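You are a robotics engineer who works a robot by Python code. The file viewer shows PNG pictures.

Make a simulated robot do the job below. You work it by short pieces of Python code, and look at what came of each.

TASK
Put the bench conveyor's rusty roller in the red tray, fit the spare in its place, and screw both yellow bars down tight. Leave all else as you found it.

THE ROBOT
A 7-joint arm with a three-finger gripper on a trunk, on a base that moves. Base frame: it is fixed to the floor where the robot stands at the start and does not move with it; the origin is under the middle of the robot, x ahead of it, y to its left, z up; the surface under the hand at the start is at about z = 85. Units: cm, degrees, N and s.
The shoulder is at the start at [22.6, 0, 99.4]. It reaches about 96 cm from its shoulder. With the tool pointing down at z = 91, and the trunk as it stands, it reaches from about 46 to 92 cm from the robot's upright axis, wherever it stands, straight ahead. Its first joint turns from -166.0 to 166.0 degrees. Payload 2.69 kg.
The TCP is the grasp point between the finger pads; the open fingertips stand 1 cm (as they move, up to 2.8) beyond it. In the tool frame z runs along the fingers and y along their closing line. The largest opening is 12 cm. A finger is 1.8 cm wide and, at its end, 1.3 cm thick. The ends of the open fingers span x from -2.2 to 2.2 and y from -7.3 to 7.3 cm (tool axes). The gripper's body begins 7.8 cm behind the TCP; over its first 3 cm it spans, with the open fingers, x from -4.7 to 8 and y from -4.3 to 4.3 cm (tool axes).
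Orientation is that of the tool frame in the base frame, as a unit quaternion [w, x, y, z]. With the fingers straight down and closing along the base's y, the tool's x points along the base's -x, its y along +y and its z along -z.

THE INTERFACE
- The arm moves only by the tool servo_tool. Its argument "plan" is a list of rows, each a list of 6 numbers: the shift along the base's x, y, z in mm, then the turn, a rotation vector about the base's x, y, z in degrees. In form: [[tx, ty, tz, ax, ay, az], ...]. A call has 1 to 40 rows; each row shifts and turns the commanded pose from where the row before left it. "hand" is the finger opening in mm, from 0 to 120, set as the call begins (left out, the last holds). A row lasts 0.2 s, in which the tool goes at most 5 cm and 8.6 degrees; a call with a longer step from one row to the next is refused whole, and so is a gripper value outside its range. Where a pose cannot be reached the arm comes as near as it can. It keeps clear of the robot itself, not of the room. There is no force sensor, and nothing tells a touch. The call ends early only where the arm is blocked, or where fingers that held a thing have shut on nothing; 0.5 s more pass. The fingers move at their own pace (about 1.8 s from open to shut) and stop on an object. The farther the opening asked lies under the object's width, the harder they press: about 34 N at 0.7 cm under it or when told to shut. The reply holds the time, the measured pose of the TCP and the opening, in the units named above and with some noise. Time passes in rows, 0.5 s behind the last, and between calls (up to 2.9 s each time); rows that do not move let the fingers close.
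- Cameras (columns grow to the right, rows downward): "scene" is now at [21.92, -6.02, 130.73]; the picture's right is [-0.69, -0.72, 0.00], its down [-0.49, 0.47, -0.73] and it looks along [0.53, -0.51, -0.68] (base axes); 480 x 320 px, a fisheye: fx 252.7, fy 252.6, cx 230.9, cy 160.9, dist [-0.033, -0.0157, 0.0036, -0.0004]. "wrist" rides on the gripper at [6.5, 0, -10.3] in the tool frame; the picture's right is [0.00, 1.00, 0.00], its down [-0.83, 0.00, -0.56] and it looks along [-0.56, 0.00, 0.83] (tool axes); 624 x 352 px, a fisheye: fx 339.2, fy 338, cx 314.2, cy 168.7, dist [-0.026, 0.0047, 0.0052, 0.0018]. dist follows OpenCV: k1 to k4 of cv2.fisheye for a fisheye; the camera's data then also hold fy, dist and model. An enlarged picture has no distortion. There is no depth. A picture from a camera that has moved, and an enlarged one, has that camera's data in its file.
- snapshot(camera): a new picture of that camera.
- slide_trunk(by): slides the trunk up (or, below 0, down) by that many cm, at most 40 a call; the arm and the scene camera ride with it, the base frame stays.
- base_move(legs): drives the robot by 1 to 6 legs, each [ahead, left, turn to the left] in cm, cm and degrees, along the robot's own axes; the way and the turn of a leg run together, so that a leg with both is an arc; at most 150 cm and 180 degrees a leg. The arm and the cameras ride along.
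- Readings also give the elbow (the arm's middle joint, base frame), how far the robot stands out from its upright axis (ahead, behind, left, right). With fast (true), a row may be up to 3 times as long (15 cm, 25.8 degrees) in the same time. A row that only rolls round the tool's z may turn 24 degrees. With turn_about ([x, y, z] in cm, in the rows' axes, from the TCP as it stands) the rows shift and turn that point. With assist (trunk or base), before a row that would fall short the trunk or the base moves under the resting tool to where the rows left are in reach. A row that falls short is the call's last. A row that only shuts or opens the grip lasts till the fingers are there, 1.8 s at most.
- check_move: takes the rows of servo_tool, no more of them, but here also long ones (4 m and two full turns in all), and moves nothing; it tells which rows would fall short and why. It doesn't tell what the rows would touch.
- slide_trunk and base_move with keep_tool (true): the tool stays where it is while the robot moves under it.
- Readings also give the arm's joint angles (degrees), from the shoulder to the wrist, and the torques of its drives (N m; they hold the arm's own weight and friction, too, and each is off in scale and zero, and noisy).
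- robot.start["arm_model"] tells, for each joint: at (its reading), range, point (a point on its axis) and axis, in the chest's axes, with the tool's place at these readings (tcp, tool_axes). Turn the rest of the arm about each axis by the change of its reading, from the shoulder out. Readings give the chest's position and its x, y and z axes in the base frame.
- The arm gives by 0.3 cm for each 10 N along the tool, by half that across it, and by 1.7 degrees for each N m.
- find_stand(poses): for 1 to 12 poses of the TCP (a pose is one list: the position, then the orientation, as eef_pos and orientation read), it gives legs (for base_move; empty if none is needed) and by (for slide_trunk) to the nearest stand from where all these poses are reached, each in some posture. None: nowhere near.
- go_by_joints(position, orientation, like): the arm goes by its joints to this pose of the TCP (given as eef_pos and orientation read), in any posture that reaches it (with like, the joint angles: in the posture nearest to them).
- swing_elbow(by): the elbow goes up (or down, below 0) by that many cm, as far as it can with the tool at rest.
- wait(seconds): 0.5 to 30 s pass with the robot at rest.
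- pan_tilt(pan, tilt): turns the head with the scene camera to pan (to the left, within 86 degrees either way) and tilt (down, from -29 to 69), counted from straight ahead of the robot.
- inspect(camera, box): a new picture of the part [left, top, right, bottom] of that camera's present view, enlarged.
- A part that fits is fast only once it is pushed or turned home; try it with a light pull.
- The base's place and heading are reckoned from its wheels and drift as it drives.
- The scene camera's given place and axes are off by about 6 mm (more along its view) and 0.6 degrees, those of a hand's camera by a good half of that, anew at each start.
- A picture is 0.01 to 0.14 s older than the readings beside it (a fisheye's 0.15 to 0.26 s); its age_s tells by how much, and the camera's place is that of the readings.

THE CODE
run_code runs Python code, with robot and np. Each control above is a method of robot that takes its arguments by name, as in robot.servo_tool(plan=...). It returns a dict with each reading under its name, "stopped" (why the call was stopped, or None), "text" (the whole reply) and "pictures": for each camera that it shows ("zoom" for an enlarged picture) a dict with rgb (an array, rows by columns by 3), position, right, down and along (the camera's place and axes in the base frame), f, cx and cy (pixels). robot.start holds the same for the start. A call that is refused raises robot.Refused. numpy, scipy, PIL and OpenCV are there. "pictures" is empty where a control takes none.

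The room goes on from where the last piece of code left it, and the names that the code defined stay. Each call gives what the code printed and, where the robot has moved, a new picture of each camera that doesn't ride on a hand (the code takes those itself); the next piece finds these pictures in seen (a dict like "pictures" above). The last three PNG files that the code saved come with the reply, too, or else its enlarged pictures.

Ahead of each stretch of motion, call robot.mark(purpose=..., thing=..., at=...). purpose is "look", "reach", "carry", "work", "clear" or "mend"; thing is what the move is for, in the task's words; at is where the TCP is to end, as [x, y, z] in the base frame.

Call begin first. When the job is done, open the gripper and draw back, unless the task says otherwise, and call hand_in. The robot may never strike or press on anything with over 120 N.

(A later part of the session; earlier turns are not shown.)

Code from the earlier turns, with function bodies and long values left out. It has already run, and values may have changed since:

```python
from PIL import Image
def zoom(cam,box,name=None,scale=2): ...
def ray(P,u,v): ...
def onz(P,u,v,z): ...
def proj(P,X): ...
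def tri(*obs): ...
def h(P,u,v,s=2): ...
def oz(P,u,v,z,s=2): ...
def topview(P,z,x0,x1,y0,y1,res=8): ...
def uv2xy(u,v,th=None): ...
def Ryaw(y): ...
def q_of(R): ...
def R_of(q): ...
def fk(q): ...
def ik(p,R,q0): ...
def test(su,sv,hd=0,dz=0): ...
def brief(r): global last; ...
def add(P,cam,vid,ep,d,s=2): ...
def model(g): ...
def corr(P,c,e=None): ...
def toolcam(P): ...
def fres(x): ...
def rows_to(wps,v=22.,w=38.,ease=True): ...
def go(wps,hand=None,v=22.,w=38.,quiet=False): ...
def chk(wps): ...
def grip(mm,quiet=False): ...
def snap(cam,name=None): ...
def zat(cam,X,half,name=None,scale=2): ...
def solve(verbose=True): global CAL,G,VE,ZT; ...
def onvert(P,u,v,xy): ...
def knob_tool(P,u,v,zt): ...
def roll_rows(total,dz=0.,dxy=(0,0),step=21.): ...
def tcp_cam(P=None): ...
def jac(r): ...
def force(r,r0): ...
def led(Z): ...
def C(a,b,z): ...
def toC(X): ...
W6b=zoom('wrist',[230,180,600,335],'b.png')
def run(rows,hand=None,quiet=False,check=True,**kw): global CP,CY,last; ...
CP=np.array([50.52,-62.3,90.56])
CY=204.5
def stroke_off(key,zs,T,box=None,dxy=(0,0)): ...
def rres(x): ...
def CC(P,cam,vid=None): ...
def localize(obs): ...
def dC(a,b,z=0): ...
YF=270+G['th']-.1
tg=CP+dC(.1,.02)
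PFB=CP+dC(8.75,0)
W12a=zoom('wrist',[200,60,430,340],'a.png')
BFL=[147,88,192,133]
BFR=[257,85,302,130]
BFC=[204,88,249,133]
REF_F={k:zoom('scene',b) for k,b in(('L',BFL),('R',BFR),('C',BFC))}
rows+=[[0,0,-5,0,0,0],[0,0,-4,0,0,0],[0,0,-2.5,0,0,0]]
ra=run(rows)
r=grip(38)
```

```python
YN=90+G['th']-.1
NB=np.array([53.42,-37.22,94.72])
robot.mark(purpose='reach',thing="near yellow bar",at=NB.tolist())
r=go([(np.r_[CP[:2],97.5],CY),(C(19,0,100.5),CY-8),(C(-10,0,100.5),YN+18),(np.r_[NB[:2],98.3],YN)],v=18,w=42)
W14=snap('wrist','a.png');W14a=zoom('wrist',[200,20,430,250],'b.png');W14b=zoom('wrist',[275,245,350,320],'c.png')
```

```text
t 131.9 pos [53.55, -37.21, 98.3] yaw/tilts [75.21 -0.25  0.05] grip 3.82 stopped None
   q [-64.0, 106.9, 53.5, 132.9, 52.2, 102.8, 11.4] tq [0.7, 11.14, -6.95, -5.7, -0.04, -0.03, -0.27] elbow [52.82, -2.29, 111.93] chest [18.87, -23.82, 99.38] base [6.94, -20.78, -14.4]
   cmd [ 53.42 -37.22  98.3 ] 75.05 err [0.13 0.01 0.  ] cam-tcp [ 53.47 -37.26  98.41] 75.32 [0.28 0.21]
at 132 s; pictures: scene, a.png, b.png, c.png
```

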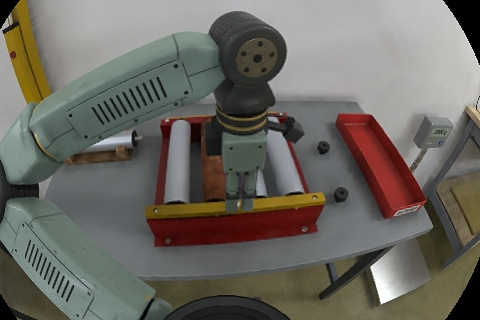

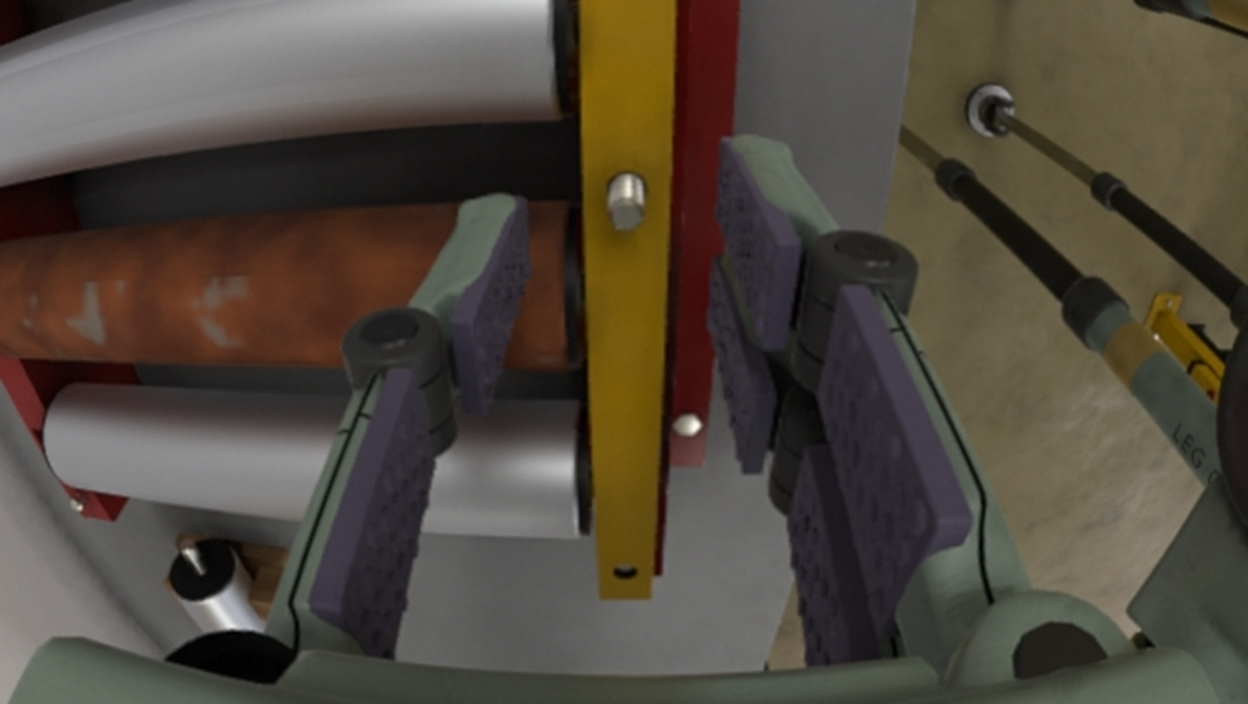

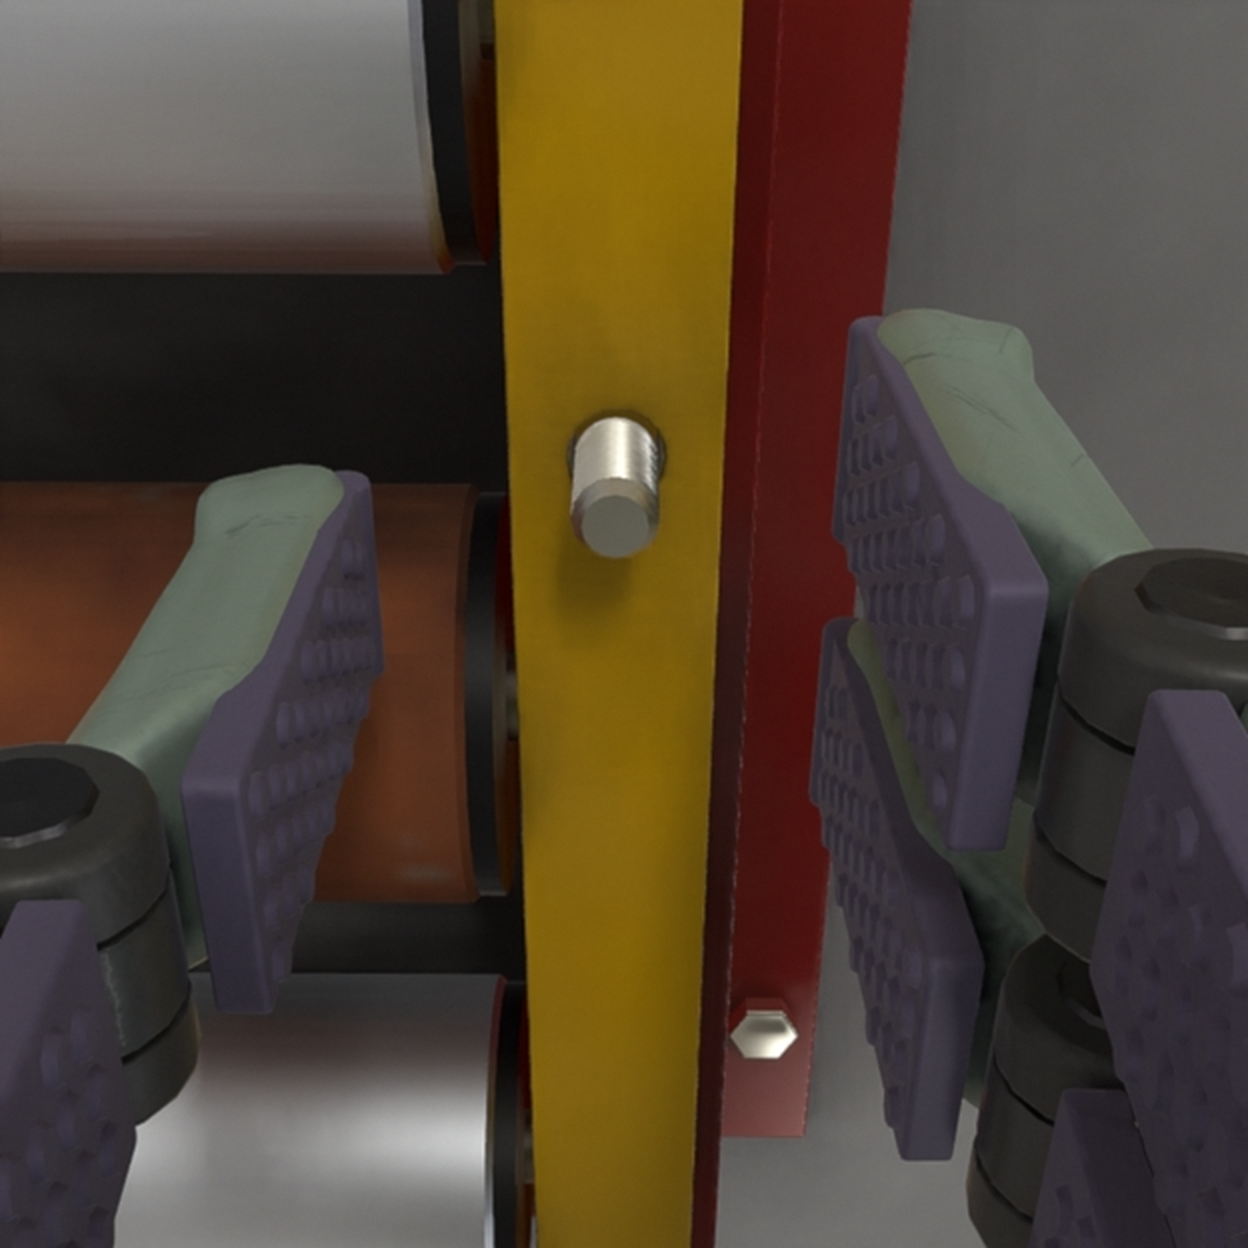

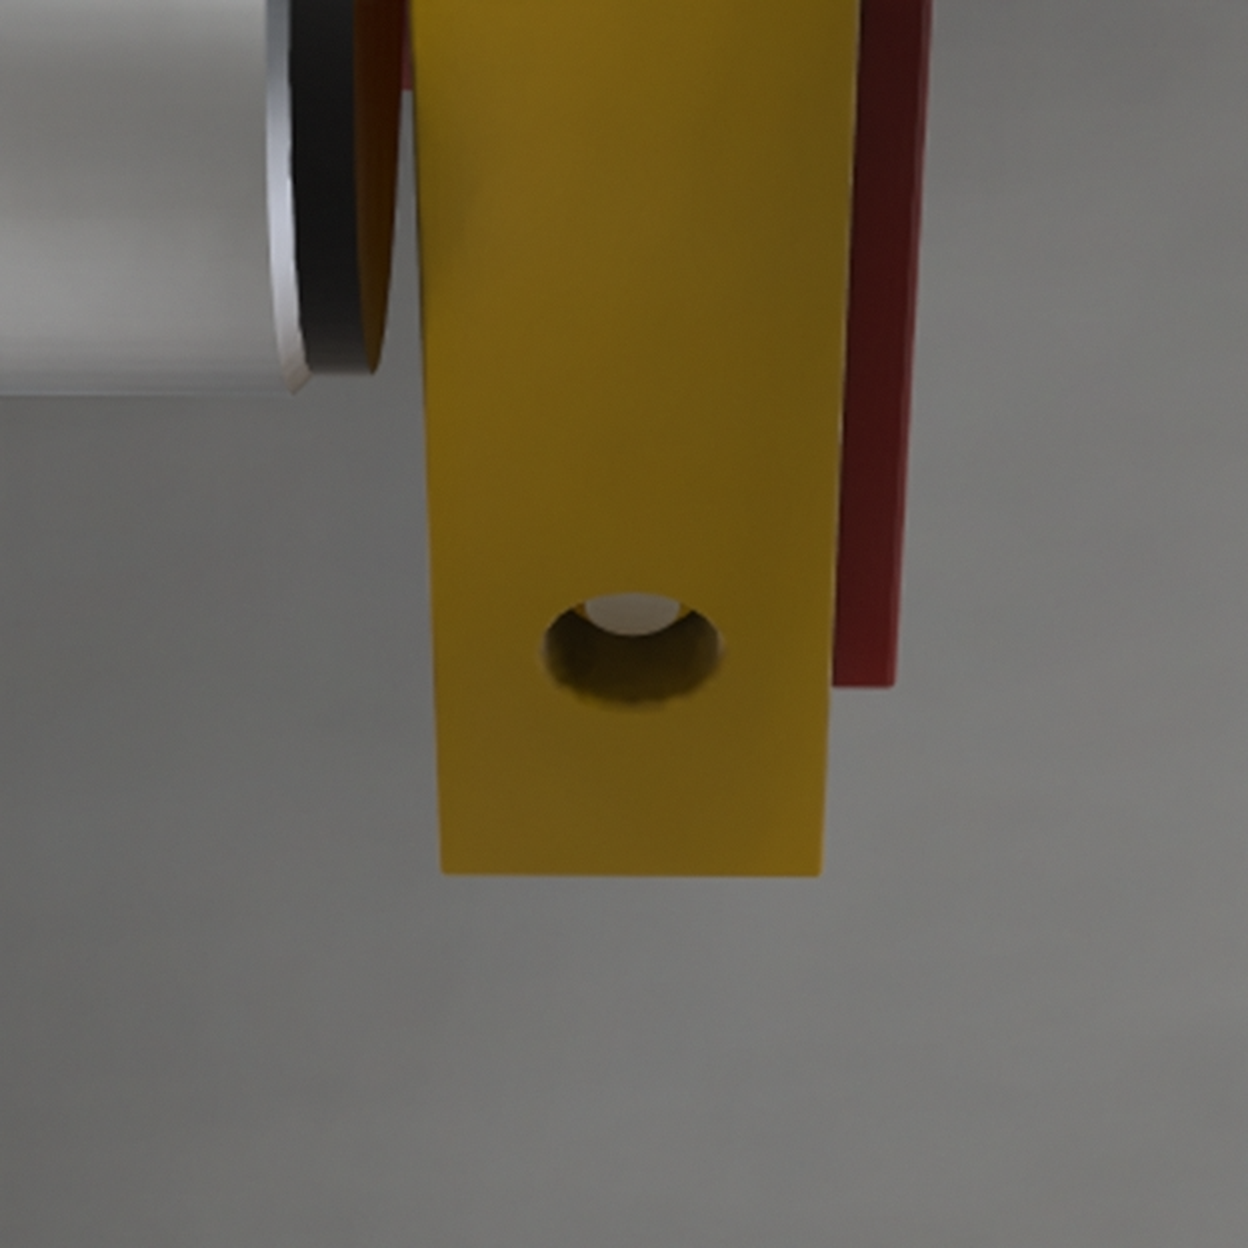

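```python
o14=[(W14a,{'nc':(616,456),'ns':(615,526),'bL':(764,1035),'flL':(804,1135)}),(W14b,{'nLh':(632,652),'nLi':(442,874),'nLo':(821,877),'rtL':(894,686)})]
for P,d in o14: add(P,'w','W14',1,d)
t,e=localize(o14)
tg=CP+dC(-G['D']-t[0],-t[1])*.8;tg[2]=94.72
rows=rows_to([(tg,YN)],v=8);rows[1][3]+=-.1;rows[1][4]+=.15
ra=run(rows)
r=grip(10);print(force(r,ra))
W15a=zoom('wrist',[200,60,430,340],'a.png',1)
NB=CP.copy();NBY=CY
if abs(r['grip_width']-2.12)<.15:
    PNB=C(-10,34,87.66)
    robot.mark(purpose='carry',thing="near yellow bar",at=PNB.tolist())
    r=go([(CP+[0,0,3.7],CY)],v=4)
    W16a=zoom('wrist',[200,60,430,340],'b.png',1);S16=zoom('scene',[130,130,340,250],'c.png')
```

```text
TCP in C [-13.69   0.1   98.39] yaw rel 0.16 tilt(a,b) [0.15 0.31] e [-0.01  0.14 -0.03  0.05  0.05 -0.01] res [-0.   0.1  0.  -0.   0.4 -0.1 -0.1  0.1  0.1 -0.3  0.   0.3  0.  -0.
 -0.3 -0.1]
t 133.2 pos [53.27, -37.17, 94.82] yaw/tilts [75.21 -0.14 -0.18] grip 3.82 stopped None
   q [-64.5, 104.2, 57.6, 136.8, 56.3, 99.9, 10.6] tq [0.07, 10.51, -7.28, -4.89, 0.06, -0.08, -0.23] elbow [52.91, -1.77, 109.87] chest [18.88, -23.82, 99.38] base [6.94, -20.78, -14.4]
   cmd [ 53.36 -37.29  94.72] 75.05 err [-0.09  0.12  0.1 ] cam-tcp [ 53.41 -37.2   94.89] 75.46 [-0.08 -0.22]
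t 134.2 pos [53.26, -37.16, 94.83] yaw/tilts [75.21  0.02 -0.16] grip 2.12 stopped None
   q [-64.5, 104.2, 57.6, 136.8, 56.3, 99.9, 10.6] tq [0.28, 10.93, -7.06, -5.12, 0.06, -0.06, -0.24] elbow [52.91, -1.77, 109.87] chest [18.87, -23.82, 99.38] base [6.94, -20.78, -14.4]
   cmd [ 53.36 -37.29  94.72] 75.05 err [-0.1   0.13  0.11] cam-tcp [ 53.41 -37.2   94.9 ] 75.46 [-0.08 -0.23]
(array([ 0.4, -0.3, -0.1]), array([ 0.18,  0.43,  0.22, -0.12, -0.1 ,  0.08, -0.01]))
t 136.1 pos [53.37, -37.17, 98.5] yaw/tilts [75.21 -0.14 -0.18] grip 2.12 stopped None
   q [-64.1, 106.7, 53.0, 132.9, 51.8, 102.9, 11.2] tq [-0.07, 10.45, -7.6, -6.16, 0.07, -0.02, -0.19] elbow [52.55, -2.48, 111.54] chest [18.88, -23.83, 99.38] base [6.94, -20.78, -14.4]
   cmd [ 53.36 -37.29  98.42] 75.05 err [0.01 0.12 0.08] cam-tcp [ 53.27 -37.19  98.56] 75.42 [-0.06 -0.16]
at 136 s; pictures: scene, a.png, b.png, c.png
```

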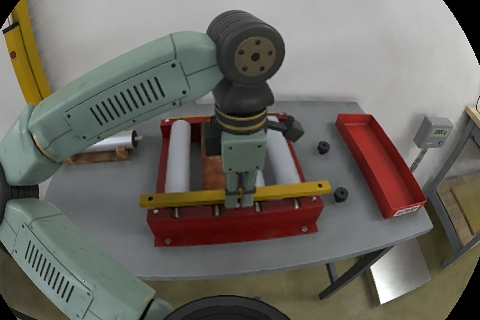

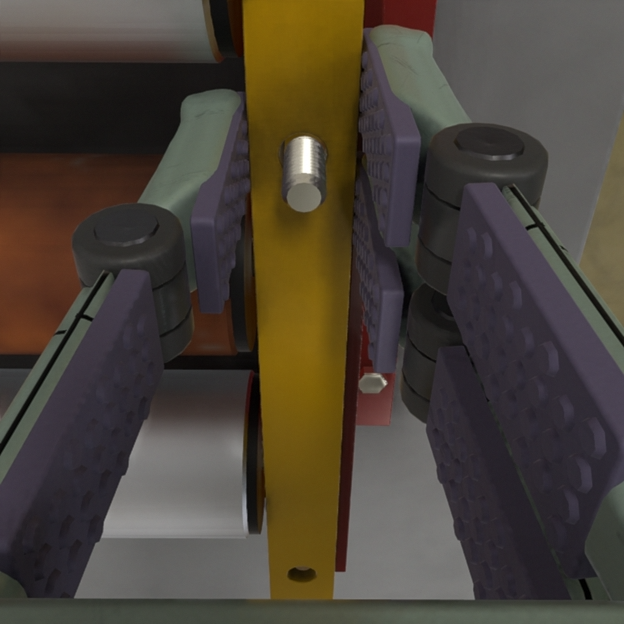

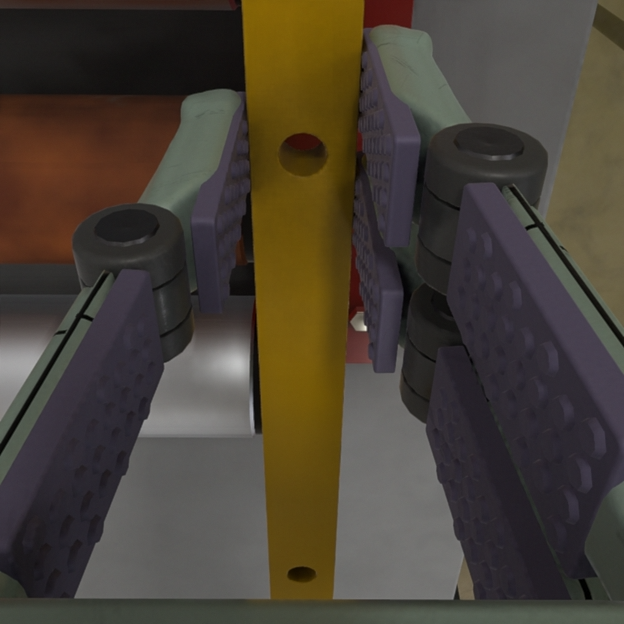

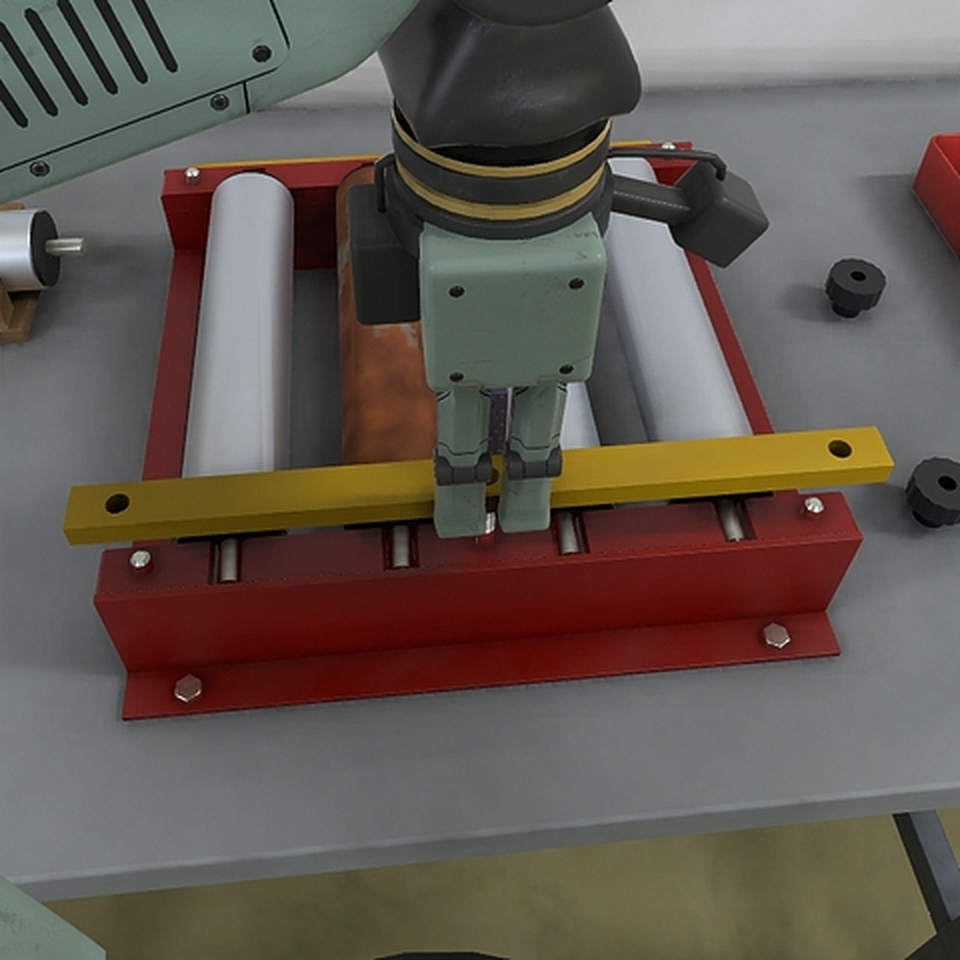

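```python
BNL=[130,182,180,232];BNR=[292,168,342,218];BNC=[214,178,264,228]
REF_N={k:zoom('scene',b) for k,b in(('L',BNL),('R',BNR),('C',BNC))};REF_N['W']=snap('wrist');REF_N['Wa']=W16a;REF_N['cmd']=CP.copy()
PNB=C(-10,34.5,87.66);PNBY=YN-33
robot.mark(purpose='carry',thing="near yellow bar",at=PNB.tolist())
rows=rows_to([(CP+dC(.2,2,1.2),CY-1),(C(-10.4,31,99.6),PNBY+3),(np.r_[PNB[:2],96.5],PNBY),(PNB+[0,0,1.15],PNBY)],v=17)
rows+=[[0,0,-5,0,0,0],[0,0,-4,0,0,0],[0,0,-2.5,0,0,0]]
ra=run(rows)
Wq=zoom('wrist',[200,60,430,340])
robot.mark(purpose='clear',thing="near yellow bar",at=CP.tolist())
r=grip(40);print(force(ra,r))
REF_NP=zoom('wrist',[200,60,430,340]);Image.fromarray(np.hstack([Wq['rgb'],REF_NP['rgb']])).save('a.png')
S17a=zoom('scene',[190,180,245,235],'b.png');S17b=zoom('scene',[190,98,235,143],'c.png')
```

```text
t 139.9 pos [65.86, -4.66, 88.02] yaw/tilts [42.31  0.21 -0.08] grip 2.12 stopped None
   q [-103.9, 102.7, 79.5, 114.5, 73.9, 94.2, 110.7] tq [0.13, 13.52, -8.81, -2.31, 0.1, -0.13, -0.21] elbow [32.54, 8.7, 108.02] chest [18.94, -23.74, 99.44] base [6.94, -20.78, -14.4]
   cmd [65.83 -4.81 87.66] 42.05 err [0.03 0.15 0.36] cam-tcp [65.86 -4.76 87.93] 42.47 [-0.22  0.03]
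t 140.7 pos [65.85, -4.67, 87.97] yaw/tilts [42.31  0.15  0.07] grip 4.0 stopped None
   q [-104.0, 102.6, 79.5, 114.6, 74.0, 94.2, 110.7] tq [0.11, 13.84, -9.13, -2.5, 0.11, 0.0, -0.23] elbow [32.54, 8.7, 108.02] chest [18.94, -23.74, 99.43] base [6.94, -20.78, -14.4]
   cmd [65.83 -4.81 87.66] 42.05 err [0.02 0.14 0.31] cam-tcp [65.85 -4.77 87.89] 42.45 [-0.15  0.01]
(array([ 0.1, -0.2, -1.1]), array([-0.08, -0.05, -0.05,  0.05,  0.02, -0.08,  0.02]))
at 141 s; pictures: scene, a.png, b.png, c.png
```

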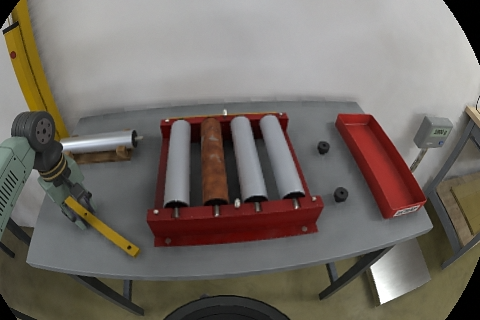

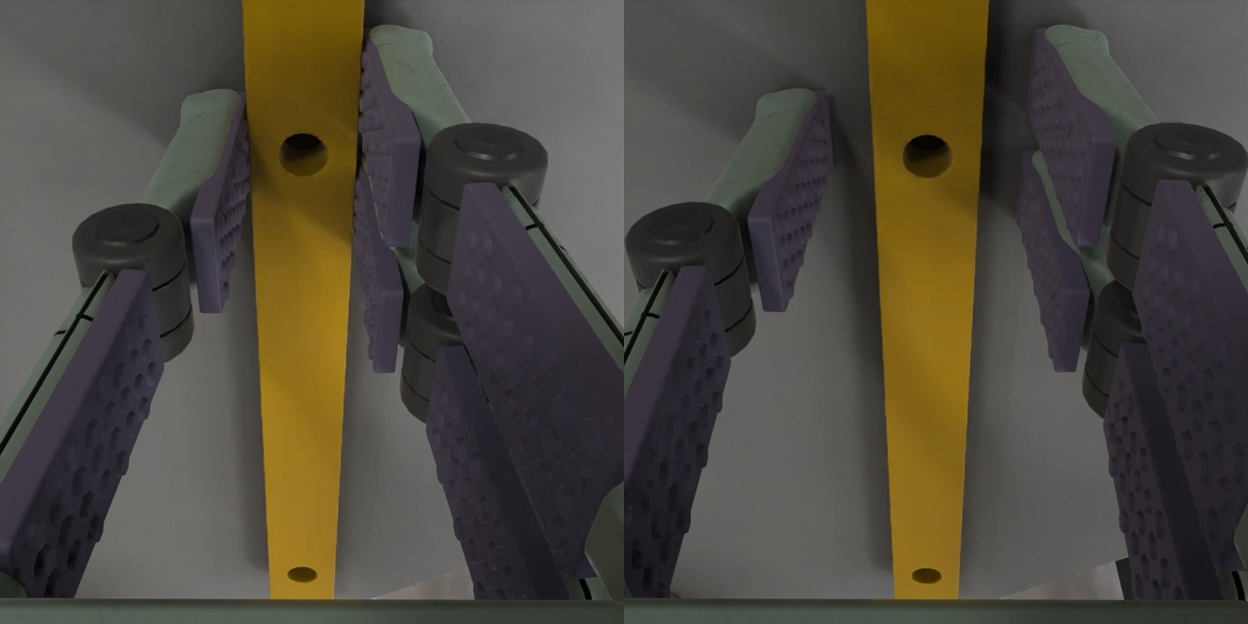

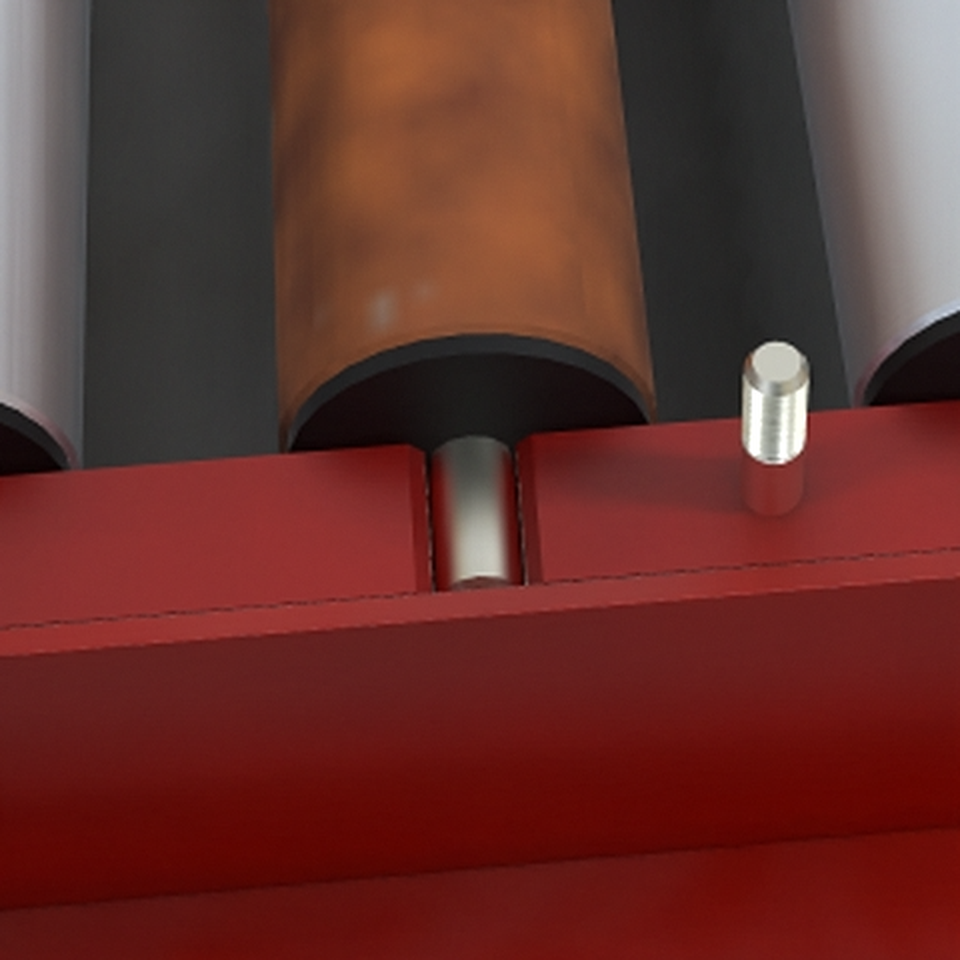

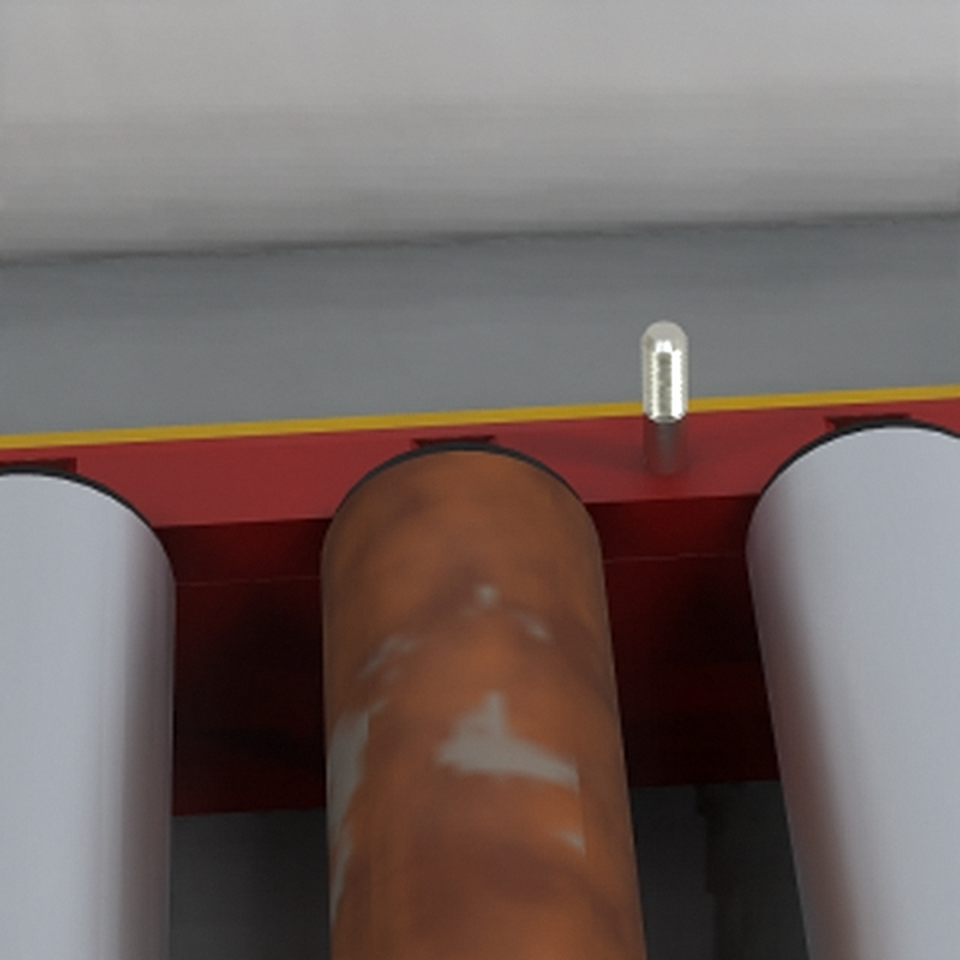

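```python
S17c=zoom('scene',[100,115,155,170],'a.png');S17d=zoom('scene',[325,100,435,230],'b.png');W17=snap('wrist','c.png')
QS=CC(S17a,'s')
for p in[(410,445),(533,435),(417,592),(544,583)]:print('near slot',toC(onz(*h(QS,*p),G['zr'])))
print('stud',toC(onz(*h(QS,776,360),G['zs'])))
QS=CC(S17b,'s')
for p in[(411,439),(497,436)]:print('far slot',toC(onz(*h(QS,*p),G['zr'])))
print('stud',toC(onz(*h(QS,664,331),G['zs'])))
Q=CC(W6b,'w','W6')
for p in[(84,514),(1021,459),(882,666),(138,699)]:print('tray rim',toC(onz(*h(Q,*p),90.0)))
```

```text
near slot [-12.63   4.54  91.98]
near slot [-12.63   2.95  91.98]
near slot [-14.8    4.55  91.98]
near slot [-14.82   2.97  91.98]
stud [-13.72  -0.01  94.82]
far slot [14.9   4.51 91.98]
far slot [14.85  2.95 91.98]
stud [13.75 -0.04 94.82]
tray rim [-17.69 -34.67  90.  ]
tray rim [ 17.16 -34.75  90.  ]
tray rim [ 17.13 -48.05  90.  ]
tray rim [-17.56 -47.9   90.  ]
at 141 s; pictures: a.png, b.png, c.png
```

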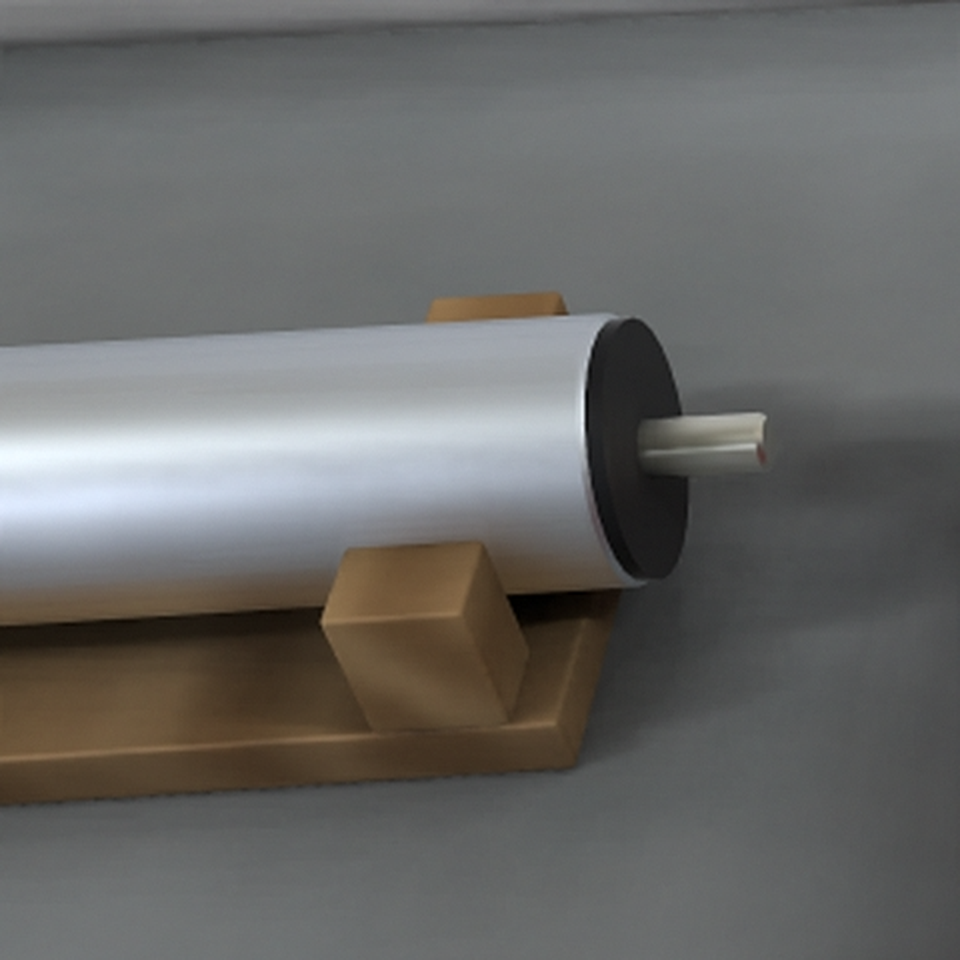

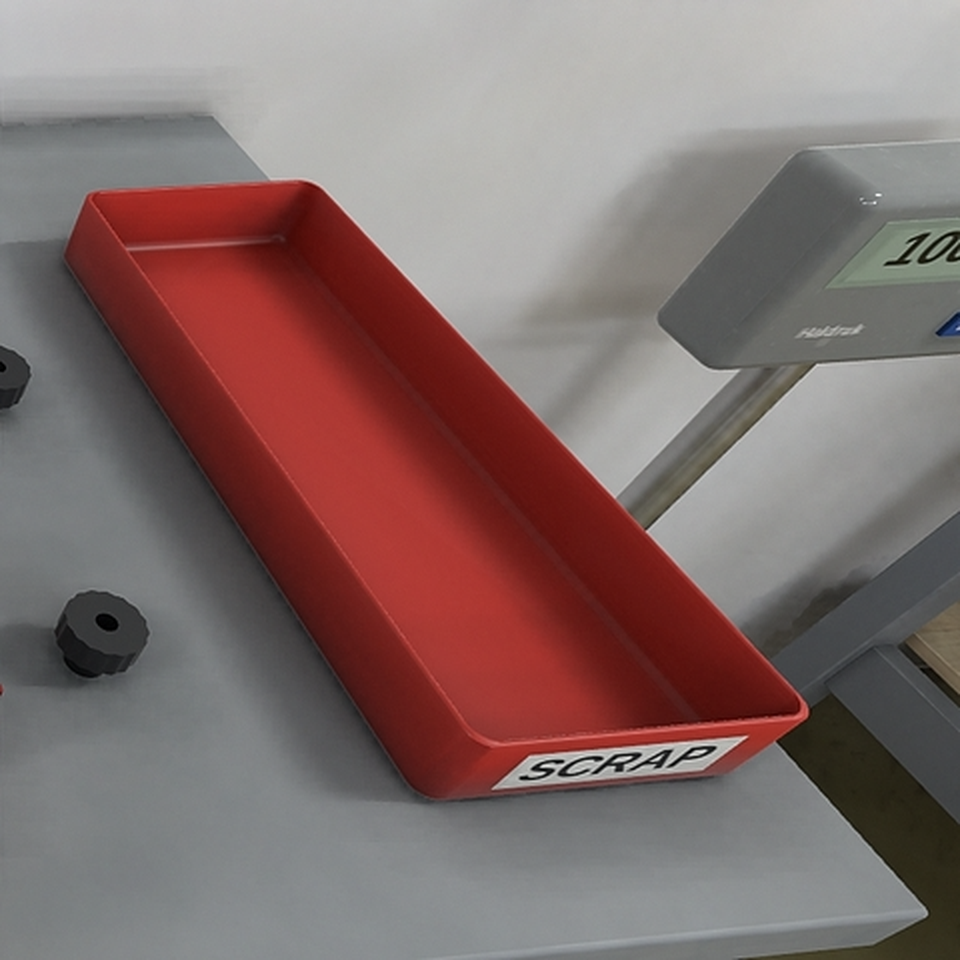

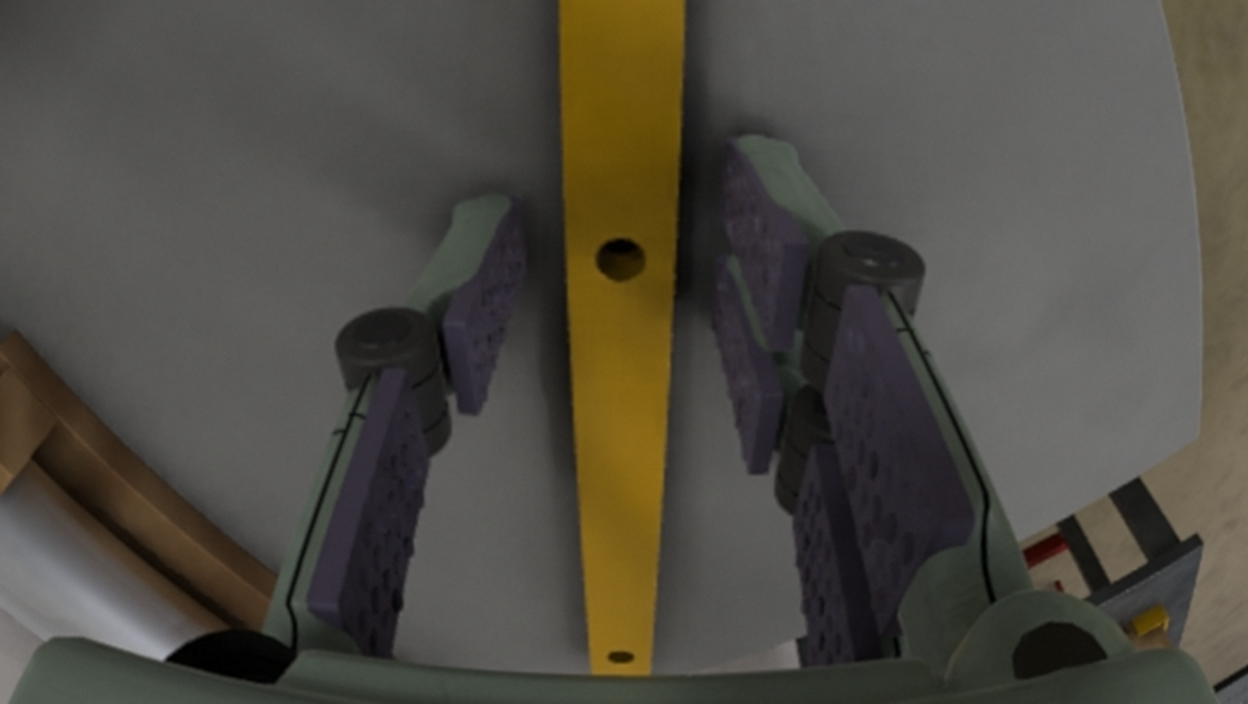

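```python
PNB=CP.copy();PNBY=CY
YR=G['th']-.25
RR=C(0,3.76,92.5)
robot.mark(purpose='reach',thing="rusty roller",at=RR.tolist())
r=go([(np.r_[CP[:2],93.5],CY-2),(C(-8,27,99.5),CY-15),(C(-.5,5.5,99.5),YR+4),(np.r_[RR[:2],97.6],YR)],hand=62,v=20,w=42)
W18=snap('wrist','a.png');W18a=zoom('wrist',[160,200,470,340],'b.png');S18=zoom('scene',[170,115,260,205],'c.png')
```

```text
t 143.8 pos [67.58, -37.08, 97.83] yaw/tilts [-14.93  -0.24   0.08] grip 6.2 stopped None
   q [-62.3, 114.1, 70.7, 112.4, 60.4, 97.2, 124.2] tq [0.09, 12.56, -9.1, -4.37, 0.15, -0.1, -0.26] elbow [52.72, -4.72, 115.43] chest [18.95, -23.73, 99.43] base [6.94, -20.78, -14.4]
   cmd [ 67.62 -37.09  97.6 ] -15.1 err [-0.04  0.01  0.23] cam-tcp [ 67.54 -36.97  97.74] -14.72 [0.14 0.31]
at 144 s; pictures: scene, a.png, b.png, c.png
```

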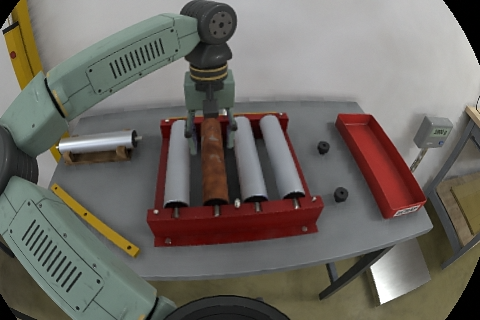

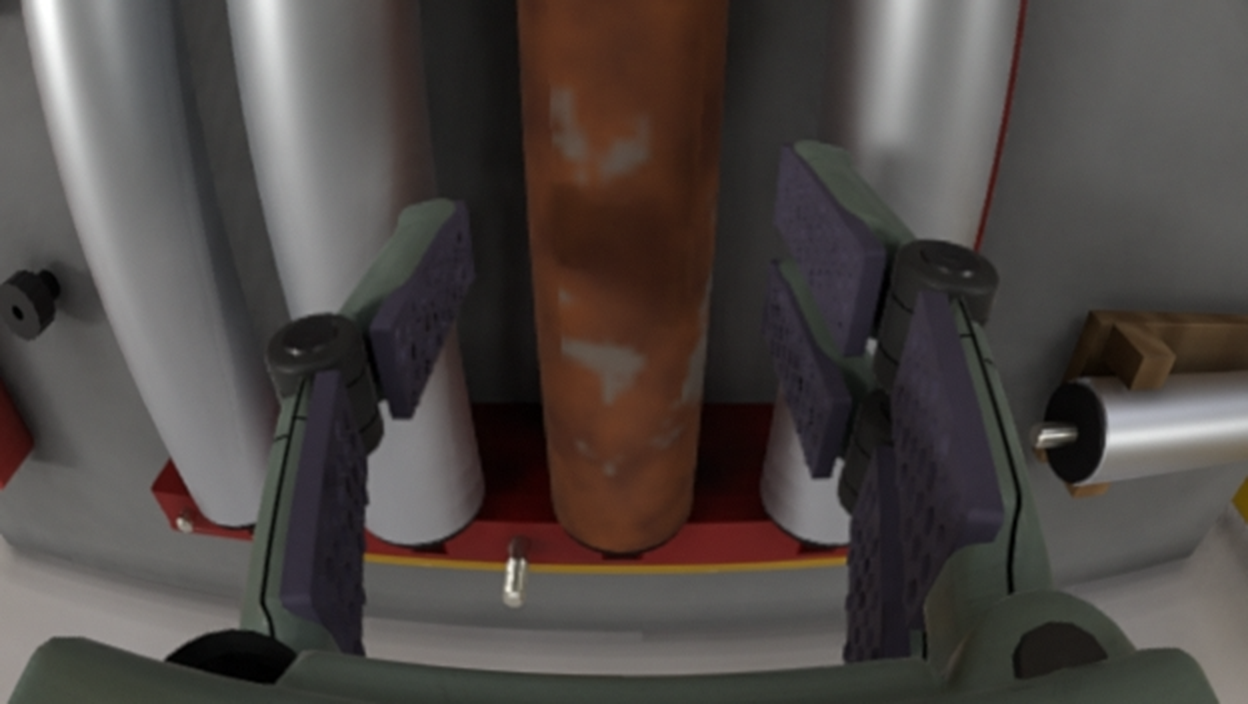

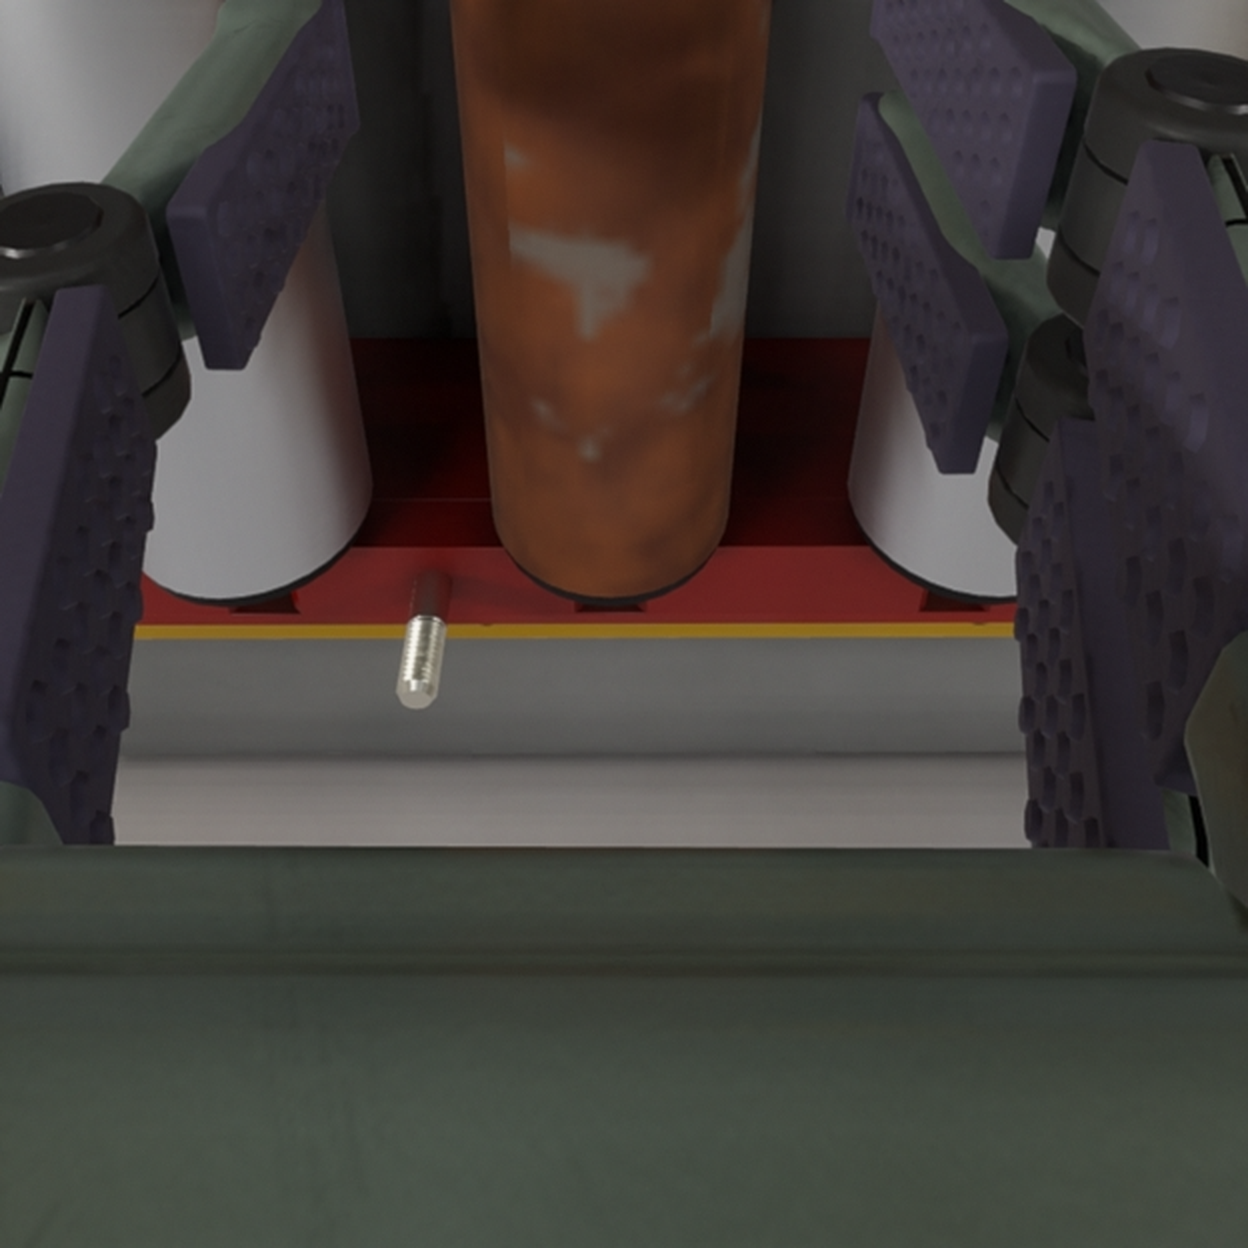

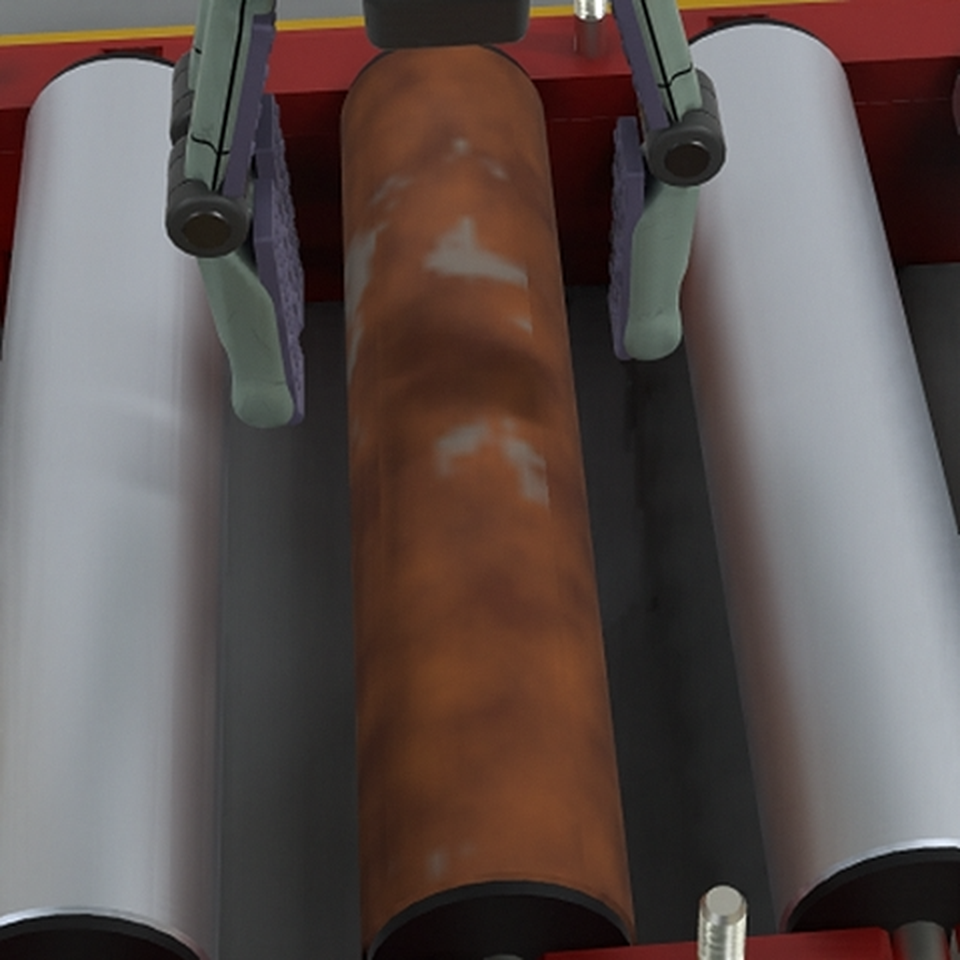

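```python
W18b=zoom('wrist',[505,150,615,260])
ra=go([(np.r_[CP[:2],92.45],CY)],v=9)
r=grip(38);print(force(r,ra))
RR=CP.copy();RRY=CY
BRW=[215,225,410,345];BRN=[192,172,242,222]
REF_R0={'W':snap('wrist'),'Wa':zoom('wrist',BRW),'N':zoom('scene',BRN)}
if abs(r['grip_width']-5)<.3:
    TRAY=C(-.2,-41.35,89)
    robot.mark(purpose='carry',thing="rusty roller",at=TRAY.tolist())
    rb=go([(CP+[0,0,2.2],CY)],v=4);print(force(rb,ra))
    REF_R1={'W':snap('wrist'),'Wa':zoom('wrist',BRW),'N':zoom('scene',BRN),'cmd':CP.copy()}
    Image.fromarray(np.hstack([REF_R0['Wa']['rgb'],REF_R1['Wa']['rgb']])).save('a.png')
    Image.fromarray(np.hstack([REF_R0['N']['rgb'],REF_R1['N']['rgb']])).save('b.png')
Image.fromarray(W18b['rgb']).resize((1248,1248),Image.LANCZOS).save('c.png')
```

```text
t 145.2 pos [67.61, -37.04, 92.64] yaw/tilts [-14.82  -0.24   0.08] grip 6.2 stopped None
   q [-62.6, 111.2, 75.9, 116.8, 65.0, 92.4, 122.9] tq [0.67, 12.69, -8.92, -3.78, 0.19, -0.07, -0.29] elbow [53.33, -3.87, 113.14] chest [18.9, -23.75, 99.33] base [6.94, -20.78, -14.4]
   cmd [ 67.62 -37.09  92.45] -15.1 err [-0.01  0.05  0.19] cam-tcp [ 67.59 -37.07  92.64] -14.65 [0.19 0.22]
t 146.1 pos [67.61, -37.04, 92.64] yaw/tilts [-14.82  -0.24   0.08] grip 4.95 stopped None
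   q [-62.6, 111.2, 75.9, 116.8, 65.0, 92.4, 122.9] tq [0.09, 13.24, -8.96, -3.98, 0.06, 0.11, -0.22] elbow [53.33, -3.87, 113.14] chest [18.9, -23.75, 99.33] base [6.94, -20.78, -14.4]
   cmd [ 67.62 -37.09  92.45] -15.1 err [-0.01  0.05  0.19] cam-tcp [ 67.6  -37.08  92.65] -14.65 [0.19 0.21]
(array([-0.3,  1.5,  1.4]), array([-0.03,  0.24,  0.14, -0.03, -0.17, -0.18,  0.07]))
t 147.4 pos [67.8, -37.05, 94.63] yaw/tilts [-14.82  -0.13   0.1 ] grip 4.95 stopped None
   q [-62.4, 112.4, 73.7, 114.8, 63.0, 94.5, 123.7] tq [0.32, 14.61, -10.83, -5.47, 0.1, 0.03, -0.21] elbow [53.32, -4.19, 114.03] chest [18.93, -23.76, 99.32] base [6.94, -20.78, -14.4]
   cmd [ 67.62 -37.09  94.65] -15.1 err [ 0.18  0.04 -0.02] cam-tcp [ 67.74 -36.97  94.85] -14.63 [0.09 0.15]
(array([0.8, 1. , 7.4]), array([ 0.13,  0.5 ,  0.38, -0.22, -0.34, -0.07,  0.08]))
at 147 s; pictures: scene, a.png, b.png, c.png
```

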